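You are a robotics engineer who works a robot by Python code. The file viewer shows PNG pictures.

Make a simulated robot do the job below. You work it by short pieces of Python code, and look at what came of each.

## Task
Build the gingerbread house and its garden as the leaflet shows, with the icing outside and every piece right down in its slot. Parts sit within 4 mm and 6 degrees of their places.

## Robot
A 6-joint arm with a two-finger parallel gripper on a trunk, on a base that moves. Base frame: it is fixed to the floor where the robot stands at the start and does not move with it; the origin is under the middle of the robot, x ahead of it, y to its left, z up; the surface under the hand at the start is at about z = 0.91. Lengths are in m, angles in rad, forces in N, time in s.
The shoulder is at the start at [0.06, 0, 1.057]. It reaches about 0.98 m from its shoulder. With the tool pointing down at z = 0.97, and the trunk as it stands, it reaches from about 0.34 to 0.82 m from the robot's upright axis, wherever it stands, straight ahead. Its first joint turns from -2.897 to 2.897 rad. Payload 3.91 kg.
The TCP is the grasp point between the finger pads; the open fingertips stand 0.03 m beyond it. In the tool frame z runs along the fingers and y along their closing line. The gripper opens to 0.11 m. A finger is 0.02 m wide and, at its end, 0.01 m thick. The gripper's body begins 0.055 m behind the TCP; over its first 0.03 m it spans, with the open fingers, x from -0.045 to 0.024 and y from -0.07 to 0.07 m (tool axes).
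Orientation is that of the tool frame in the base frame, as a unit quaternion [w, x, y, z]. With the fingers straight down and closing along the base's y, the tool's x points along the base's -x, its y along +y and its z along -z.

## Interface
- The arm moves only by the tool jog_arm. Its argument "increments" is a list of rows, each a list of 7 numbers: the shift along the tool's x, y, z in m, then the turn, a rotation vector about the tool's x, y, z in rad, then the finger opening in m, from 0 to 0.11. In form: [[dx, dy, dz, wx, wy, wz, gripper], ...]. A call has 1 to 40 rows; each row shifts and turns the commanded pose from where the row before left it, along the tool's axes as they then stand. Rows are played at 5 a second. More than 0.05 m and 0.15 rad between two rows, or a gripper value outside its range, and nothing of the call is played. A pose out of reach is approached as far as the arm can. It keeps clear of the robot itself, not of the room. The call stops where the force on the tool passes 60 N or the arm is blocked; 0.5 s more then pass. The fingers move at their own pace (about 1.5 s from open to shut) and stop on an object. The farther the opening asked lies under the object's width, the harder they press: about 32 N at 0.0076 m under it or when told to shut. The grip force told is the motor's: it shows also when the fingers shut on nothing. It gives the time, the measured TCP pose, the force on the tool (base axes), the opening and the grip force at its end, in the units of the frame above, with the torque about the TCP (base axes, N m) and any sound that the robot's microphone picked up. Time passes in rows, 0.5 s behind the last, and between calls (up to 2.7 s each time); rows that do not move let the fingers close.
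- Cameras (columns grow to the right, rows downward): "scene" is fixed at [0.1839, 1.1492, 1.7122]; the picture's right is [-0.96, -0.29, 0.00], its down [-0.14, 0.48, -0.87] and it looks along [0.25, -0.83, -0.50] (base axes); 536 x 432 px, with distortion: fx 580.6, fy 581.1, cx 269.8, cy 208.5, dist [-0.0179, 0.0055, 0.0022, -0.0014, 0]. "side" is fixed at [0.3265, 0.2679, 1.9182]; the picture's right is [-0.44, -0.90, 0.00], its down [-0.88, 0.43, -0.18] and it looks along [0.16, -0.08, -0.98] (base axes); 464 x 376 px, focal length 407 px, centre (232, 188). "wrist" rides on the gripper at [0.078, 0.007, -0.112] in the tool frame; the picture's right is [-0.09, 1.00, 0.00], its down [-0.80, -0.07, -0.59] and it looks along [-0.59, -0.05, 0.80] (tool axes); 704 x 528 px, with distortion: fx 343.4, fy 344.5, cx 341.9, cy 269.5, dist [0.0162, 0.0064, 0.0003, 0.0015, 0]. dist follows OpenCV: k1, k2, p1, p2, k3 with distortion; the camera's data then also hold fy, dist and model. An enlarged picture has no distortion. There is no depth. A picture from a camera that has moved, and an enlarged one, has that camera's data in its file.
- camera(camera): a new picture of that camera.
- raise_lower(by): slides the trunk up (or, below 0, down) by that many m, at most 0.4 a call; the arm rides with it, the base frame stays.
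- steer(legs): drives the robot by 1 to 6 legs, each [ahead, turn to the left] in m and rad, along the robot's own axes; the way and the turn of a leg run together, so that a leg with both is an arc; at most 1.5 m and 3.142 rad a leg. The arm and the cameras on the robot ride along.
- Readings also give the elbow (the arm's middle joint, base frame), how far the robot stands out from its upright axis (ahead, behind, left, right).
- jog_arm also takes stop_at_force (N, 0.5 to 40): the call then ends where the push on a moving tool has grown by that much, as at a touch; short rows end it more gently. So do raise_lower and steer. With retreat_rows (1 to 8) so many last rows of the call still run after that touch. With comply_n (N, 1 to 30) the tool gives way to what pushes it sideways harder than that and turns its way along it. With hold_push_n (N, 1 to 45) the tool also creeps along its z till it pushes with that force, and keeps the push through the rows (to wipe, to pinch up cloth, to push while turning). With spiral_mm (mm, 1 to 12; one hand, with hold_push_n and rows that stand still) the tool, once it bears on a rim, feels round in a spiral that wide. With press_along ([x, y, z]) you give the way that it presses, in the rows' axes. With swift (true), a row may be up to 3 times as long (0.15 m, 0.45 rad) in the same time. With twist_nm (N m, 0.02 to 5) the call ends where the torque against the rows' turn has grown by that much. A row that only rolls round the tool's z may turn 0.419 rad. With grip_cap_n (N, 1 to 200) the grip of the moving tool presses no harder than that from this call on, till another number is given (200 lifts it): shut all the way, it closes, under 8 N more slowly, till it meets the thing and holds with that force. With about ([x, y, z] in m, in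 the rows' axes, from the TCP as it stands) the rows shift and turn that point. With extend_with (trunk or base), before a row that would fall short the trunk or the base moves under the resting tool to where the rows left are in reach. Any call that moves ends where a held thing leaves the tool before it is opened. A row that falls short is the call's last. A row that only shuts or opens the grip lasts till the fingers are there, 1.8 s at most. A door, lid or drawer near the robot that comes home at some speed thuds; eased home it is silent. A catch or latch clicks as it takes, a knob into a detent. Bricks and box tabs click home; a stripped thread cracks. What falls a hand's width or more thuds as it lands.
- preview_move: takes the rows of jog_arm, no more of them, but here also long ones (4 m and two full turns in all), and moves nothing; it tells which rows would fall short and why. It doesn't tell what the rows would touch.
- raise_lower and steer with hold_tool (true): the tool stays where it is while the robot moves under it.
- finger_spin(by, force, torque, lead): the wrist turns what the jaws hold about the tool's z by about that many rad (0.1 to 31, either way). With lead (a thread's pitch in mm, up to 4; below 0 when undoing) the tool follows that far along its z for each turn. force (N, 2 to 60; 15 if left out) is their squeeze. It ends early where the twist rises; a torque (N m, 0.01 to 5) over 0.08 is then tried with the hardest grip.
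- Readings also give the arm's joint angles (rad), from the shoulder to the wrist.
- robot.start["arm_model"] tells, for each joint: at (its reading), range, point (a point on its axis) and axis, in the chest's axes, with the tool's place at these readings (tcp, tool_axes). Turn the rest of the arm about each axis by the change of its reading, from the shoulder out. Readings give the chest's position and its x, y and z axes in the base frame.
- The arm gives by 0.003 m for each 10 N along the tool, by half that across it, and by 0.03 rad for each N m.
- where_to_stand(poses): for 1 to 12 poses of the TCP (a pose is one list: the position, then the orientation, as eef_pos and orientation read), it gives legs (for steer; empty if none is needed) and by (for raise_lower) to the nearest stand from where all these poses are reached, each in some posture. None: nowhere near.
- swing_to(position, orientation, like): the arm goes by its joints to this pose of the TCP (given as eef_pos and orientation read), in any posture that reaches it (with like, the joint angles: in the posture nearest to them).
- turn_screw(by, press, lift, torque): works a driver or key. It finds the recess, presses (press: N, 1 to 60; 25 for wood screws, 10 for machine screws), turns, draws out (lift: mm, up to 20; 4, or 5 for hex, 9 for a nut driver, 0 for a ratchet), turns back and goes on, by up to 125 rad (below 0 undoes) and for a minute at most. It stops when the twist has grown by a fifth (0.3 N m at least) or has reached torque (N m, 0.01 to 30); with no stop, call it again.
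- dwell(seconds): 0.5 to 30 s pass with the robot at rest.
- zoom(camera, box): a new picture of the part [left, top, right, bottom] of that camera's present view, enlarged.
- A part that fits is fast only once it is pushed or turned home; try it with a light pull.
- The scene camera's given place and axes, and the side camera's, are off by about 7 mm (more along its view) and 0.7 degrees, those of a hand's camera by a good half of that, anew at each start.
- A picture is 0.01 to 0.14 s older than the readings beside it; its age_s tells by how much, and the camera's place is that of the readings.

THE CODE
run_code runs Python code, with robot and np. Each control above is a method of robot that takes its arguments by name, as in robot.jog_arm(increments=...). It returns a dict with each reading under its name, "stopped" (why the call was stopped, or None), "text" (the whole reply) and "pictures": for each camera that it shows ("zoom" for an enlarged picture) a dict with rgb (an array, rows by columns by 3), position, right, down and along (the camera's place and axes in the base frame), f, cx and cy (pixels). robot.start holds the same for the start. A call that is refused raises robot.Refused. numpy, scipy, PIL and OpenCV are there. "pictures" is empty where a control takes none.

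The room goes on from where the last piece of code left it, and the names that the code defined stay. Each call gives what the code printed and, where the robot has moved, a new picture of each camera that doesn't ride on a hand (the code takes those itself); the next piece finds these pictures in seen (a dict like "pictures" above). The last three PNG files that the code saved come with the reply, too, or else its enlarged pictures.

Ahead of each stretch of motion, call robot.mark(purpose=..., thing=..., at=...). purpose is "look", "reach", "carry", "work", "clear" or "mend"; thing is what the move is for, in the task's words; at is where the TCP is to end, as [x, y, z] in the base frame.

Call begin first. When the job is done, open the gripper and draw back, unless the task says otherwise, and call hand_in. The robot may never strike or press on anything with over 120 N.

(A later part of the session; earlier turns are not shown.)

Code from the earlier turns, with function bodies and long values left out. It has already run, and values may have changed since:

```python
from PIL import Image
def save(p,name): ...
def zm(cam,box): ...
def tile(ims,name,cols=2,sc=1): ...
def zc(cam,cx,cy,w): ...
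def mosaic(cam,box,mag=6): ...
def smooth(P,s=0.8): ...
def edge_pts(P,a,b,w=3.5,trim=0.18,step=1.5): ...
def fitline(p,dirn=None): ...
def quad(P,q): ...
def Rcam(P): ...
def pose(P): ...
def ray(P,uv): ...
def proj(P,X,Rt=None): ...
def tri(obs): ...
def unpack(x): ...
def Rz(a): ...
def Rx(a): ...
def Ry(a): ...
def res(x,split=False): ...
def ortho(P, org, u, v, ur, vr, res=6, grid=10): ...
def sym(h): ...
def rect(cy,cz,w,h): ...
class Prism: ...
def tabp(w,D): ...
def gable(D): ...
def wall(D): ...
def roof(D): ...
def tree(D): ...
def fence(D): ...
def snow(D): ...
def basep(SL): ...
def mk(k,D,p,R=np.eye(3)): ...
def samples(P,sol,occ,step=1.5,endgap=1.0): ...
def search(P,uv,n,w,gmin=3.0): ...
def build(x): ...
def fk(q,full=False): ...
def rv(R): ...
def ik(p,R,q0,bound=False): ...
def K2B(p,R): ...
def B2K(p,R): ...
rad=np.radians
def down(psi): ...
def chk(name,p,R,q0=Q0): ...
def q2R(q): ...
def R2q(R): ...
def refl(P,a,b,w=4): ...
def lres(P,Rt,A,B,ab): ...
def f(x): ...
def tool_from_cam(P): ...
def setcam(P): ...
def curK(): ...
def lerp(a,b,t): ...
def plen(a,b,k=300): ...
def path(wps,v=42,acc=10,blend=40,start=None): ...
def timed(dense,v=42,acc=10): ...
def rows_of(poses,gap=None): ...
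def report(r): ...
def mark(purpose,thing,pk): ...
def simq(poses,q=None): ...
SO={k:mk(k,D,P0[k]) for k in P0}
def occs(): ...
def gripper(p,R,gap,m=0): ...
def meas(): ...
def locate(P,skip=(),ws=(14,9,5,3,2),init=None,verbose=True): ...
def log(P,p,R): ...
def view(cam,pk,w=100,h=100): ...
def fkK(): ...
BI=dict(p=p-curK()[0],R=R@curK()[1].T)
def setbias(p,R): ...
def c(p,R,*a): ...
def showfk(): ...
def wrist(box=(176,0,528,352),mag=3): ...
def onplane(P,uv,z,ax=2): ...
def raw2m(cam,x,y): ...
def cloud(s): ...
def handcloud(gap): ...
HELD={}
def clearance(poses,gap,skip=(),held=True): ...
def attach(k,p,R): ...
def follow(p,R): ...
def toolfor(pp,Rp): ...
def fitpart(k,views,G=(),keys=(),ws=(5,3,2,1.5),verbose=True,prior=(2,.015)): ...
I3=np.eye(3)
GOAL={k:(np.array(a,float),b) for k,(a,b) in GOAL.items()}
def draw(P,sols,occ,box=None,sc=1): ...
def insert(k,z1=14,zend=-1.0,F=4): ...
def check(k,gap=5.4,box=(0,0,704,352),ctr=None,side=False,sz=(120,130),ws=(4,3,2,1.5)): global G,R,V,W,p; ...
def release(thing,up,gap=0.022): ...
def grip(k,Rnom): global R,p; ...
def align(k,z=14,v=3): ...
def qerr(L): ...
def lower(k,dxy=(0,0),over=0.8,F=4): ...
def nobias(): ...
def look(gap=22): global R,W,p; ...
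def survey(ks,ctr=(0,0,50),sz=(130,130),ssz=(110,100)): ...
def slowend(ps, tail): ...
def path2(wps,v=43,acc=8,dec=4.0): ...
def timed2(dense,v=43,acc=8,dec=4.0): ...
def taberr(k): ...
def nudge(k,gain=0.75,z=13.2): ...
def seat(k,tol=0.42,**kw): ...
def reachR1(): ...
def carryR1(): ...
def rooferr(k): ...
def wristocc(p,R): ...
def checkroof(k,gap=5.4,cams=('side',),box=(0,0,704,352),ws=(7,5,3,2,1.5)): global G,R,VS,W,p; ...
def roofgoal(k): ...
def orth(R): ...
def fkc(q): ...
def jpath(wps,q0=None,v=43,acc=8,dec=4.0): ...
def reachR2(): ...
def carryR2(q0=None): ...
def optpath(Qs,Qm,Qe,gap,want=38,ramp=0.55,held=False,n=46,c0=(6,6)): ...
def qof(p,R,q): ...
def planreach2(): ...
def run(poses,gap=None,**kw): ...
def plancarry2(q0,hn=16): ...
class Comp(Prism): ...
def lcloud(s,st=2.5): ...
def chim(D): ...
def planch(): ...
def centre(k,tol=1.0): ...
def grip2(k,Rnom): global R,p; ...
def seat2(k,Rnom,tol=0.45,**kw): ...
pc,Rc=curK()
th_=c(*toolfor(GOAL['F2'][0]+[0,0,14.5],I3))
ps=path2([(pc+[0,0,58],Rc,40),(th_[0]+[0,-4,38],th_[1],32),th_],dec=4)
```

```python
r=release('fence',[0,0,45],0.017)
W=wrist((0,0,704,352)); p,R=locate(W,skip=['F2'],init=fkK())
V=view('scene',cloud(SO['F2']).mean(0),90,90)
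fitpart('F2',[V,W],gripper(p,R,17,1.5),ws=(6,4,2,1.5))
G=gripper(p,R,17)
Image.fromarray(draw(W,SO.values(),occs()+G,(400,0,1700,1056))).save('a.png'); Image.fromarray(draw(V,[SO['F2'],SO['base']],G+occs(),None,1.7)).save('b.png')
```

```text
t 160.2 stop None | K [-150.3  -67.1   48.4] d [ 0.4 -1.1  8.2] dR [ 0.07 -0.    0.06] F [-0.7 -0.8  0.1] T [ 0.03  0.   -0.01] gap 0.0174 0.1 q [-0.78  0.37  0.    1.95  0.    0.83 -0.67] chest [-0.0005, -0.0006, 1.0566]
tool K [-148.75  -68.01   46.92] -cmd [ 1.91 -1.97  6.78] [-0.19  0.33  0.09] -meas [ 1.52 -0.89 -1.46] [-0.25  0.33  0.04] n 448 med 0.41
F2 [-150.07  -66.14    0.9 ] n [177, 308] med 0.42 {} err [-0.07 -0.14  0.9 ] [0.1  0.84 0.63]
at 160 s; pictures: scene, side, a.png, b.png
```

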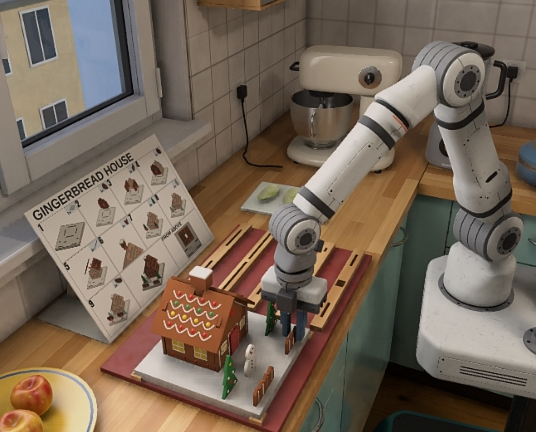

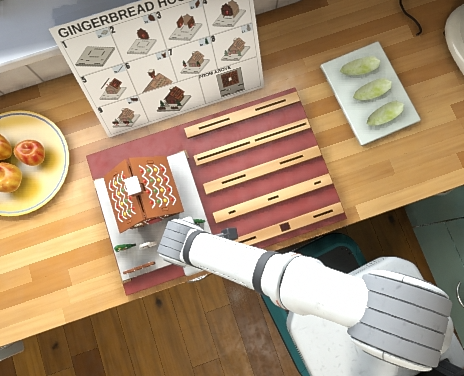

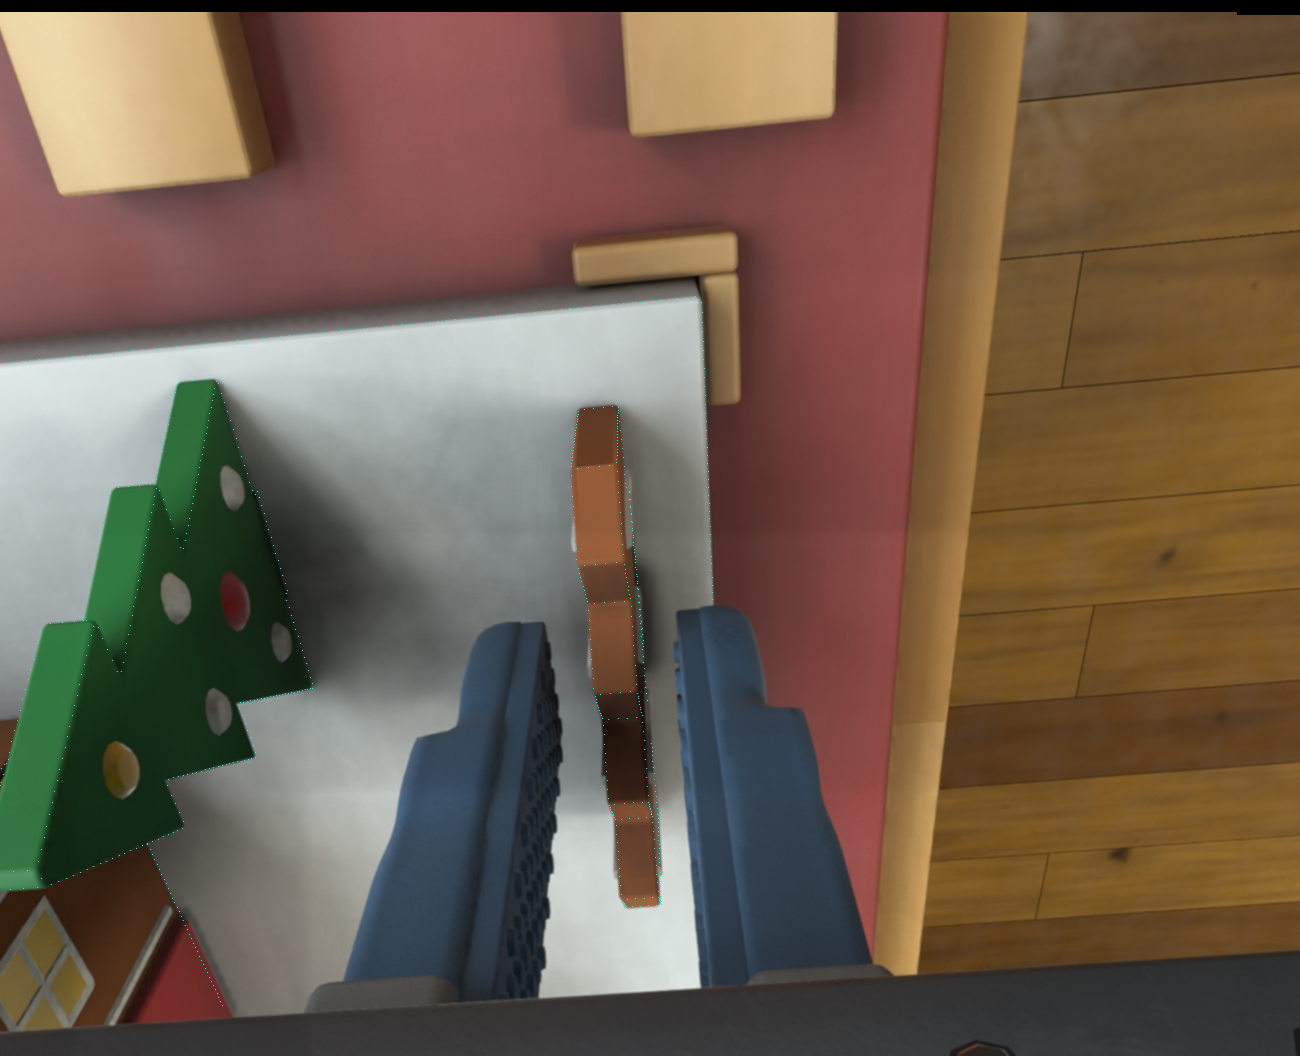

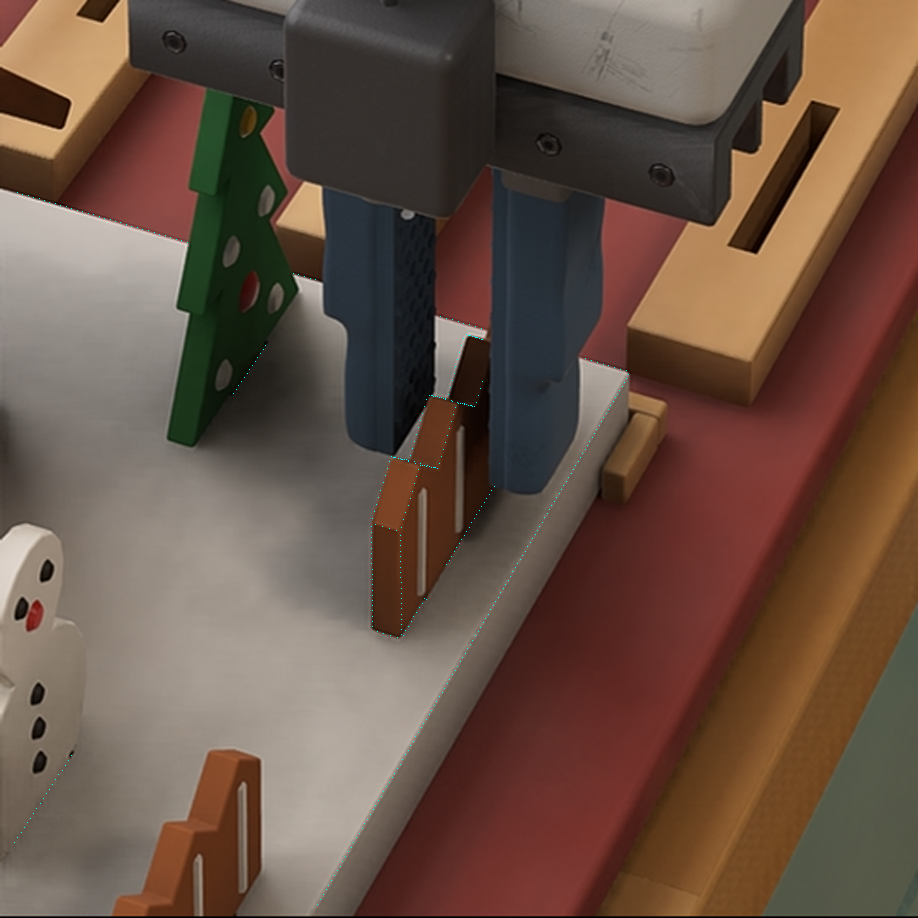

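```python
nobias(); pc,Rc=curK(); endp=np.array([-125,-270,170.])
ps=path2([(pc+[0,0,62],Rc,32),(endp-BI['p'],Rc)],dec=4)
assert simq(ps)>0.02; a,b=clearance(ps,17)
n=len(ps); k0=next(i for i,q_ in enumerate(ps) if q_[0][2]>pc[2]+35)
gaps=[0.017 if i<=k0 else min(0.06,0.017+0.012*(i-k0)) for i in range(n)]
print([q_[0].round(0).tolist() for q_ in ps],gaps)
assert min(a[k0+1:])>15
mark('clear','fence',endp); r=run(ps,gaps)
print(list(GOAL.keys()))
_=survey([k for k in ['GB','W1','W2','GF','R1','R2','CH','T1','T2','SN','F1','F2'] if k in GOAL],ctr=(-50,0,50),sz=(200,190),ssz=(150,150))
```

```text
rows 13 min margin 0.45 max dq 0.08
hand [5, 5, 14, 32, 32, 59, 96, 99, 99, 99, 99, 99, 99]
[[-151.0, -66.0, 44.0], [-151.0, -66.0, 56.0], [-151.0, -66.0, 75.0], [-149.0, -76.0, 100.0], [-146.0, -107.0, 115.0], [-141.0, -146.0, 128.0], [-136.0, -185.0, 140.0], [-132.0, -218.0, 151.0], [-129.0, -241.0, 158.0], [-127.0, -256.0, 163.0], [-126.0, -264.0, 166.0], [-126.0, -268.0, 167.0], [-126.0, -269.0, 167.0]] [0.017, 0.017, 0.017, 0.017, 0.029, 0.041, 0.053000000000000005, 0.06, 0.06, 0.06, 0.06, 0.06, 0.06]
t 163.1 stop None | K [-124.7 -267.   173.7] d [0.9 2.4 6.5] dR [ 0.31 -0.07  0.13] F [-0.2  0.9 -0.5] T [-0.02 -0.02  0.02] gap 0.0599 0.1 q [-0.38 -0.05  0.    2.1   0.    1.09 -1.07] chest [-0.0006, -0.0007, 1.0566]
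['GB', 'GF', 'W1', 'W2', 'T1', 'T2', 'SN', 'F1', 'F2', 'R1', 'R2', 'CH']
GB [55.36  0.17  0.19] n [177, 79] med 0.19 {} err [0.36 0.17 0.19] [-0.05 -0.1  -0.  ]
W1 [-0.33 56.81 -0.38] n [89, 0] med 0.05 {} err [-0.33 -0.19 -0.38] [0.   0.02 0.  ]
W2 [ -0.37 -57.14  -0.29] n [0, 0] med 0.00 {} err [-0.37 -0.14 -0.29] [0.1  0.08 0.08]
GF [-55.18   0.27   0.35] n [323, 149] med 0.25 {} err [-0.18  0.27  0.35] [0.05 0.1  0.06]
R1 [  0.99  -3.08 131.02] n [449, 703] med 0.28 {} err [ 0.78 -1.04 -0.38] [0.11 0.12 0.05]
R2 [  0.92   3.29 131.14] n [656, 665] med 0.15 {} err [ 0.8   0.89 -0.42] [0.13 0.   0.08]
CH [  1.45  -1.16 133.74] n [241, 269] med 0.30 {} err [ 0.68 -1.39  0.61] [-1.02  0.04 -0.06]
T1 [-94.94  85.7   -0.23] n [271, 271] med 0.23 {} err [ 0.06 -0.3  -0.23] [ 0.02  0.14 -0.08]
T2 [-94.72 -85.94  -0.23] n [269, 302] med 0.32 {} err [ 0.28  0.06 -0.23] [0.14 0.13 0.1 ]
SN [-108.01   32.42    0.35] n [121, 120] med 0.25 {} err [-0.01  0.42  0.35] [0.35 0.17 0.65]
F1 [-150.35   66.39    0.55] n [273, 288] med 0.21 {} err [-0.35  0.39  0.55] [0.07 0.44 0.18]
F2 [-149.95  -66.34    0.72] n [282, 281] med 0.19 {} err [ 0.05 -0.34  0.72] [-0.08  0.35  0.28]
at 163 s; pictures: scene, side, s1.png, s2.png
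```

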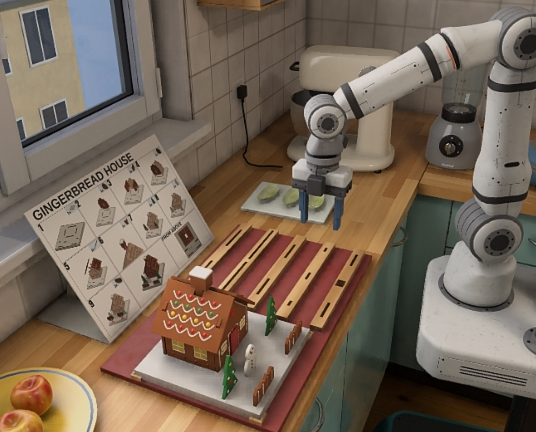

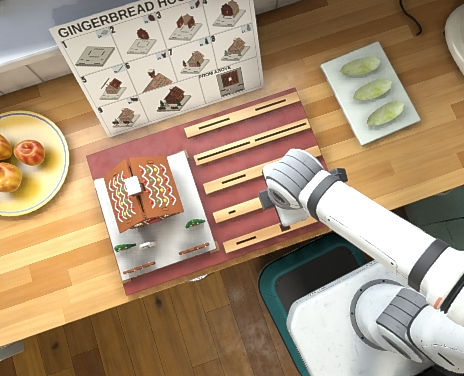

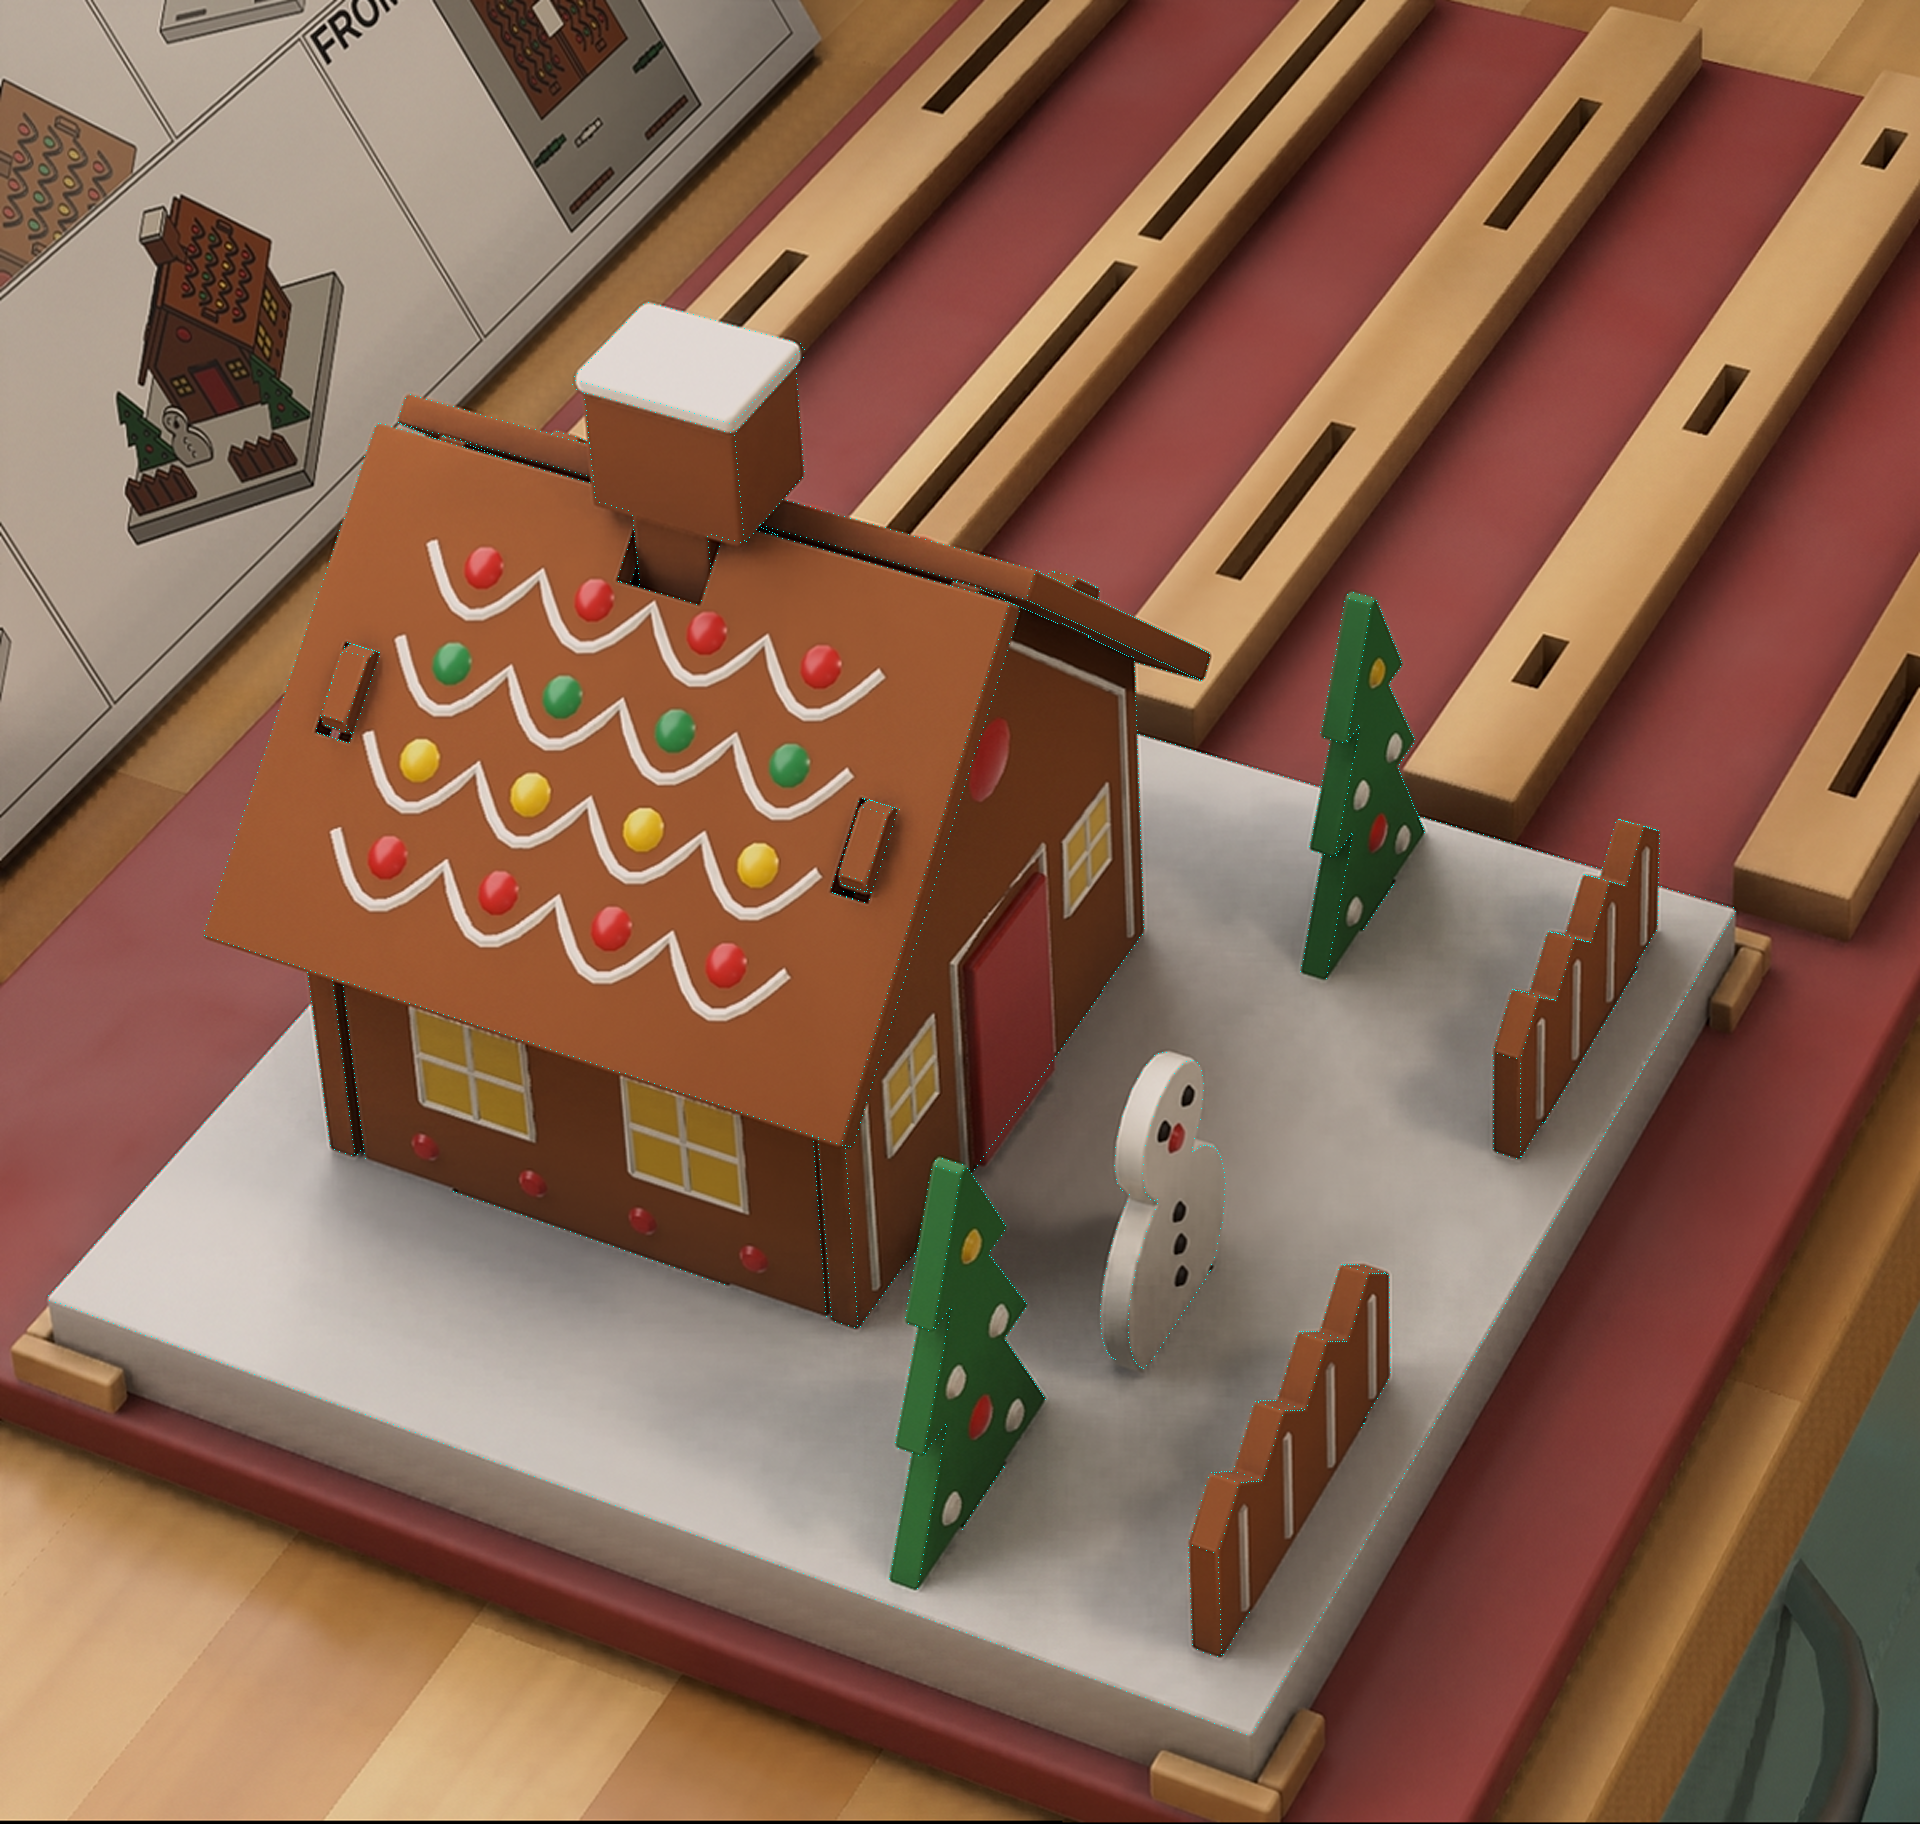

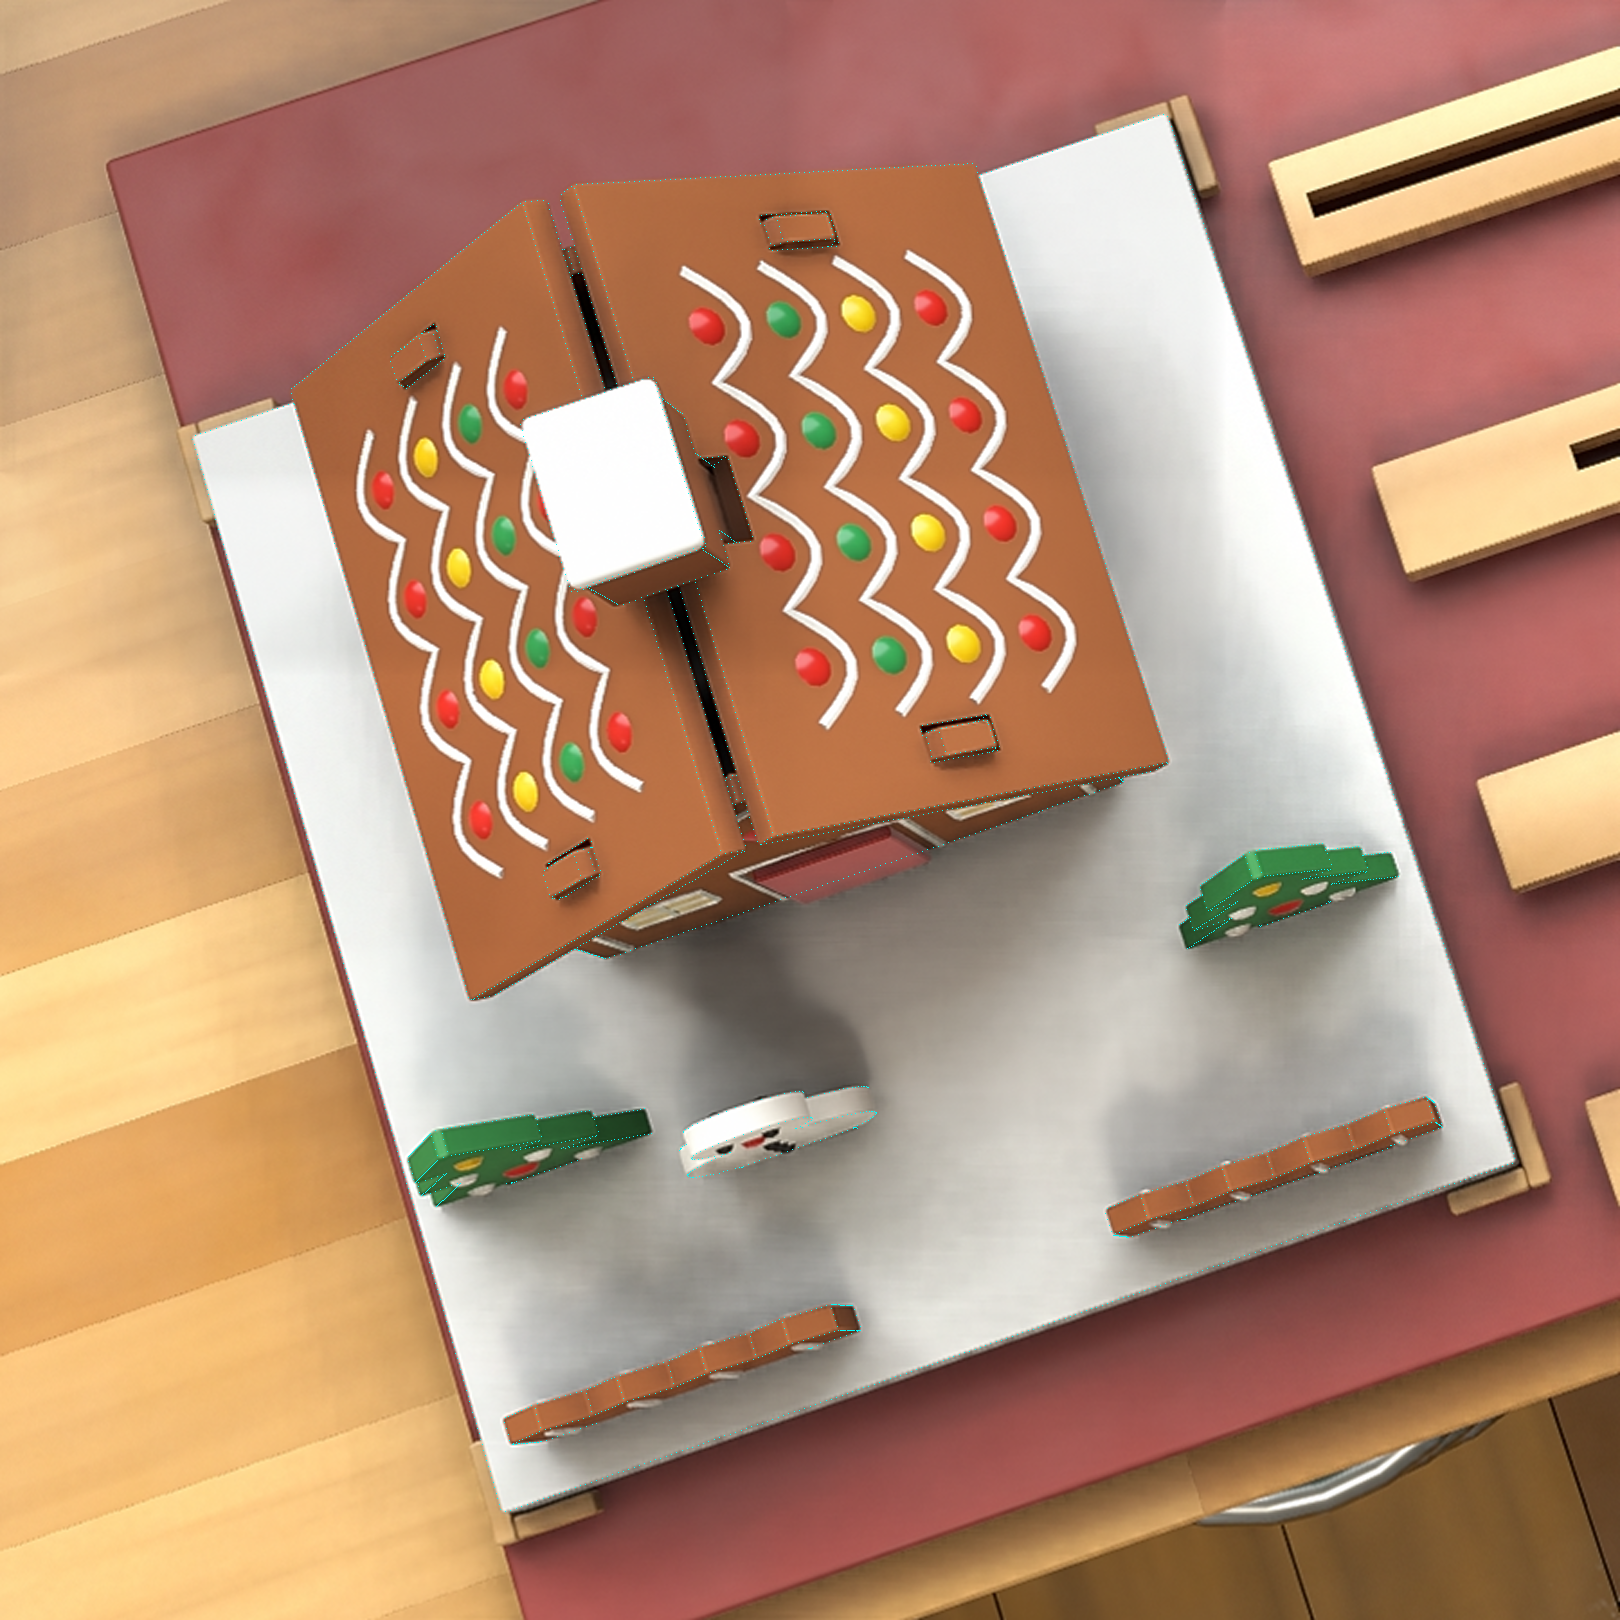

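```python
s0=robot.start['pictures']
A=np.hstack([s0['scene']['rgb'],seen['scene']['rgb']]); Bm=np.hstack([s0['side']['rgb'],seen['side']['rgb']])
Bm=np.pad(Bm,((0,0),(0,A.shape[1]-Bm.shape[1]),(0,0)))
Image.fromarray(np.vstack([A,Bm]).astype(np.uint8)).resize((int(A.shape[1]*1.5),int((A.shape[0]+Bm.shape[0])*1.5))).save('cmp.png')
z1=robot.zoom(camera='side',box=[150,20,270,120])['pictures']['zoom']['rgb']
z2=robot.zoom(camera='side',box=[60,30,180,130])['pictures']['zoom']['rgb']
im=Image.fromarray(np.hstack([z2,z1]).astype(np.uint8)); im.resize((im.width*2,im.height*2),Image.LANCZOS).save('leaf.png')
```

```text
at 163 s; pictures: cmp.png, leaf.png
```

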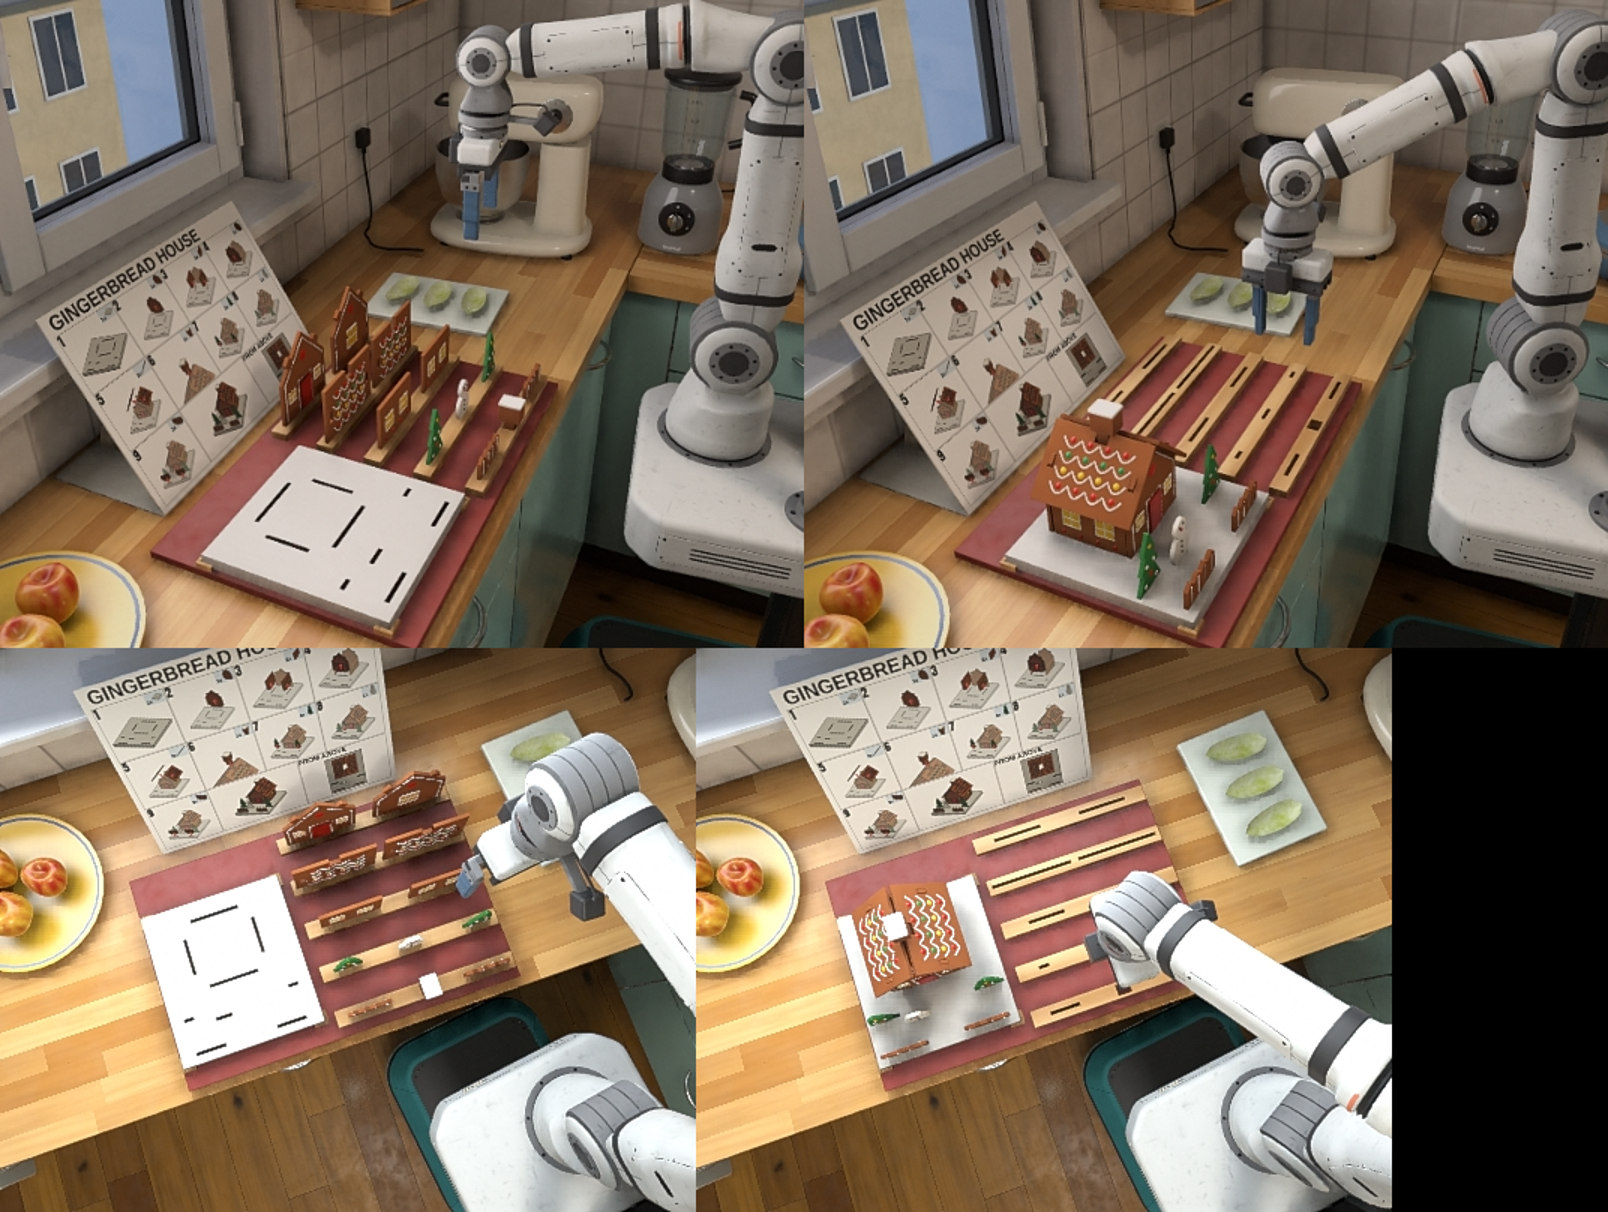

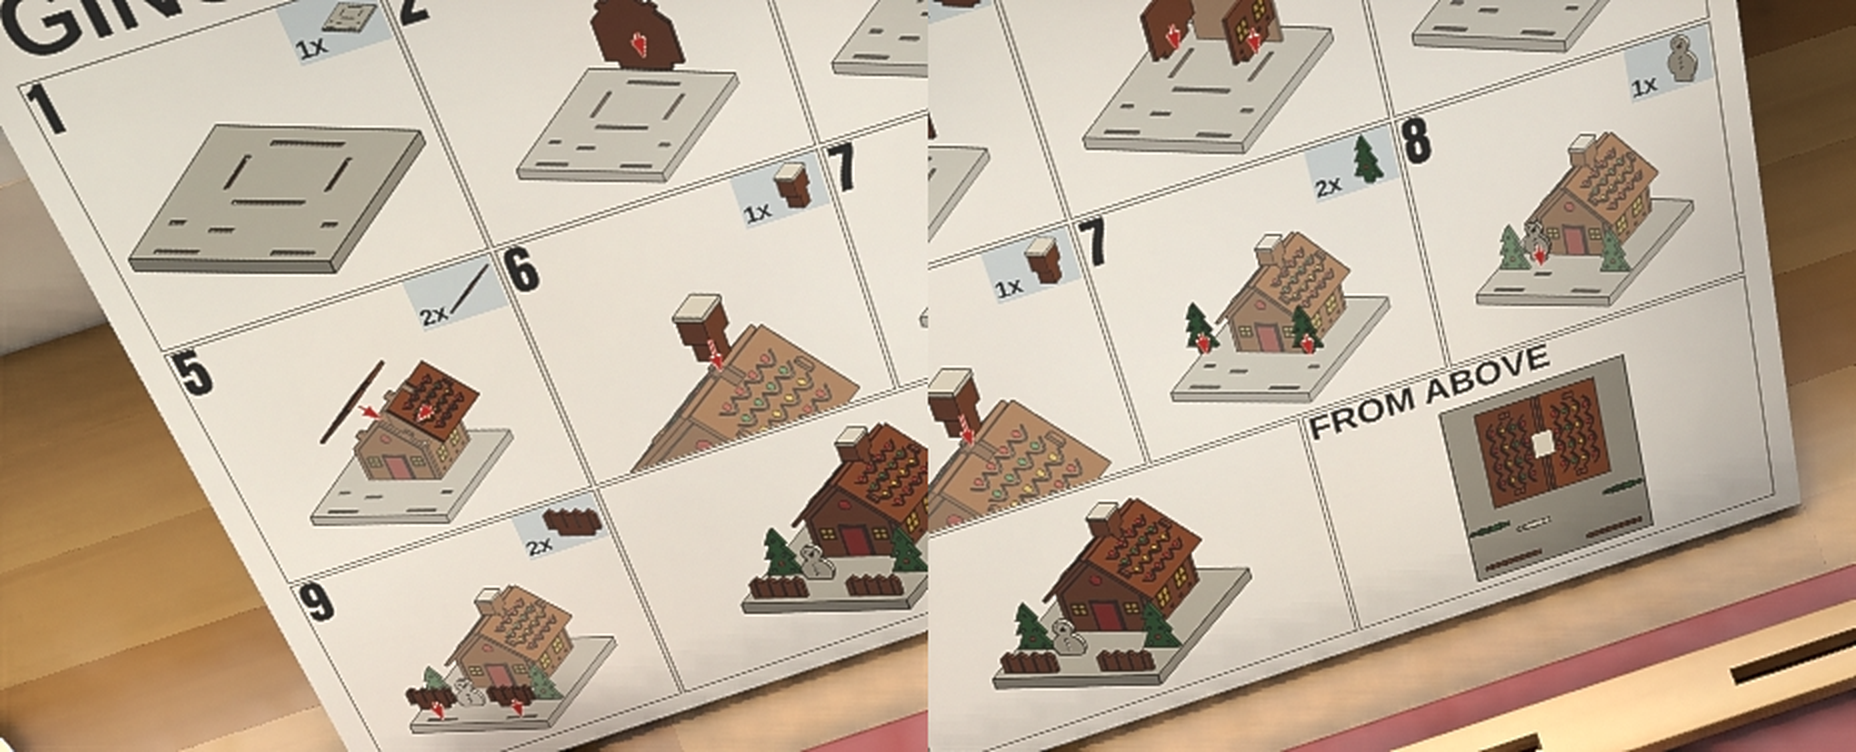

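Request:
hand_in()

```text
Handed in.
```

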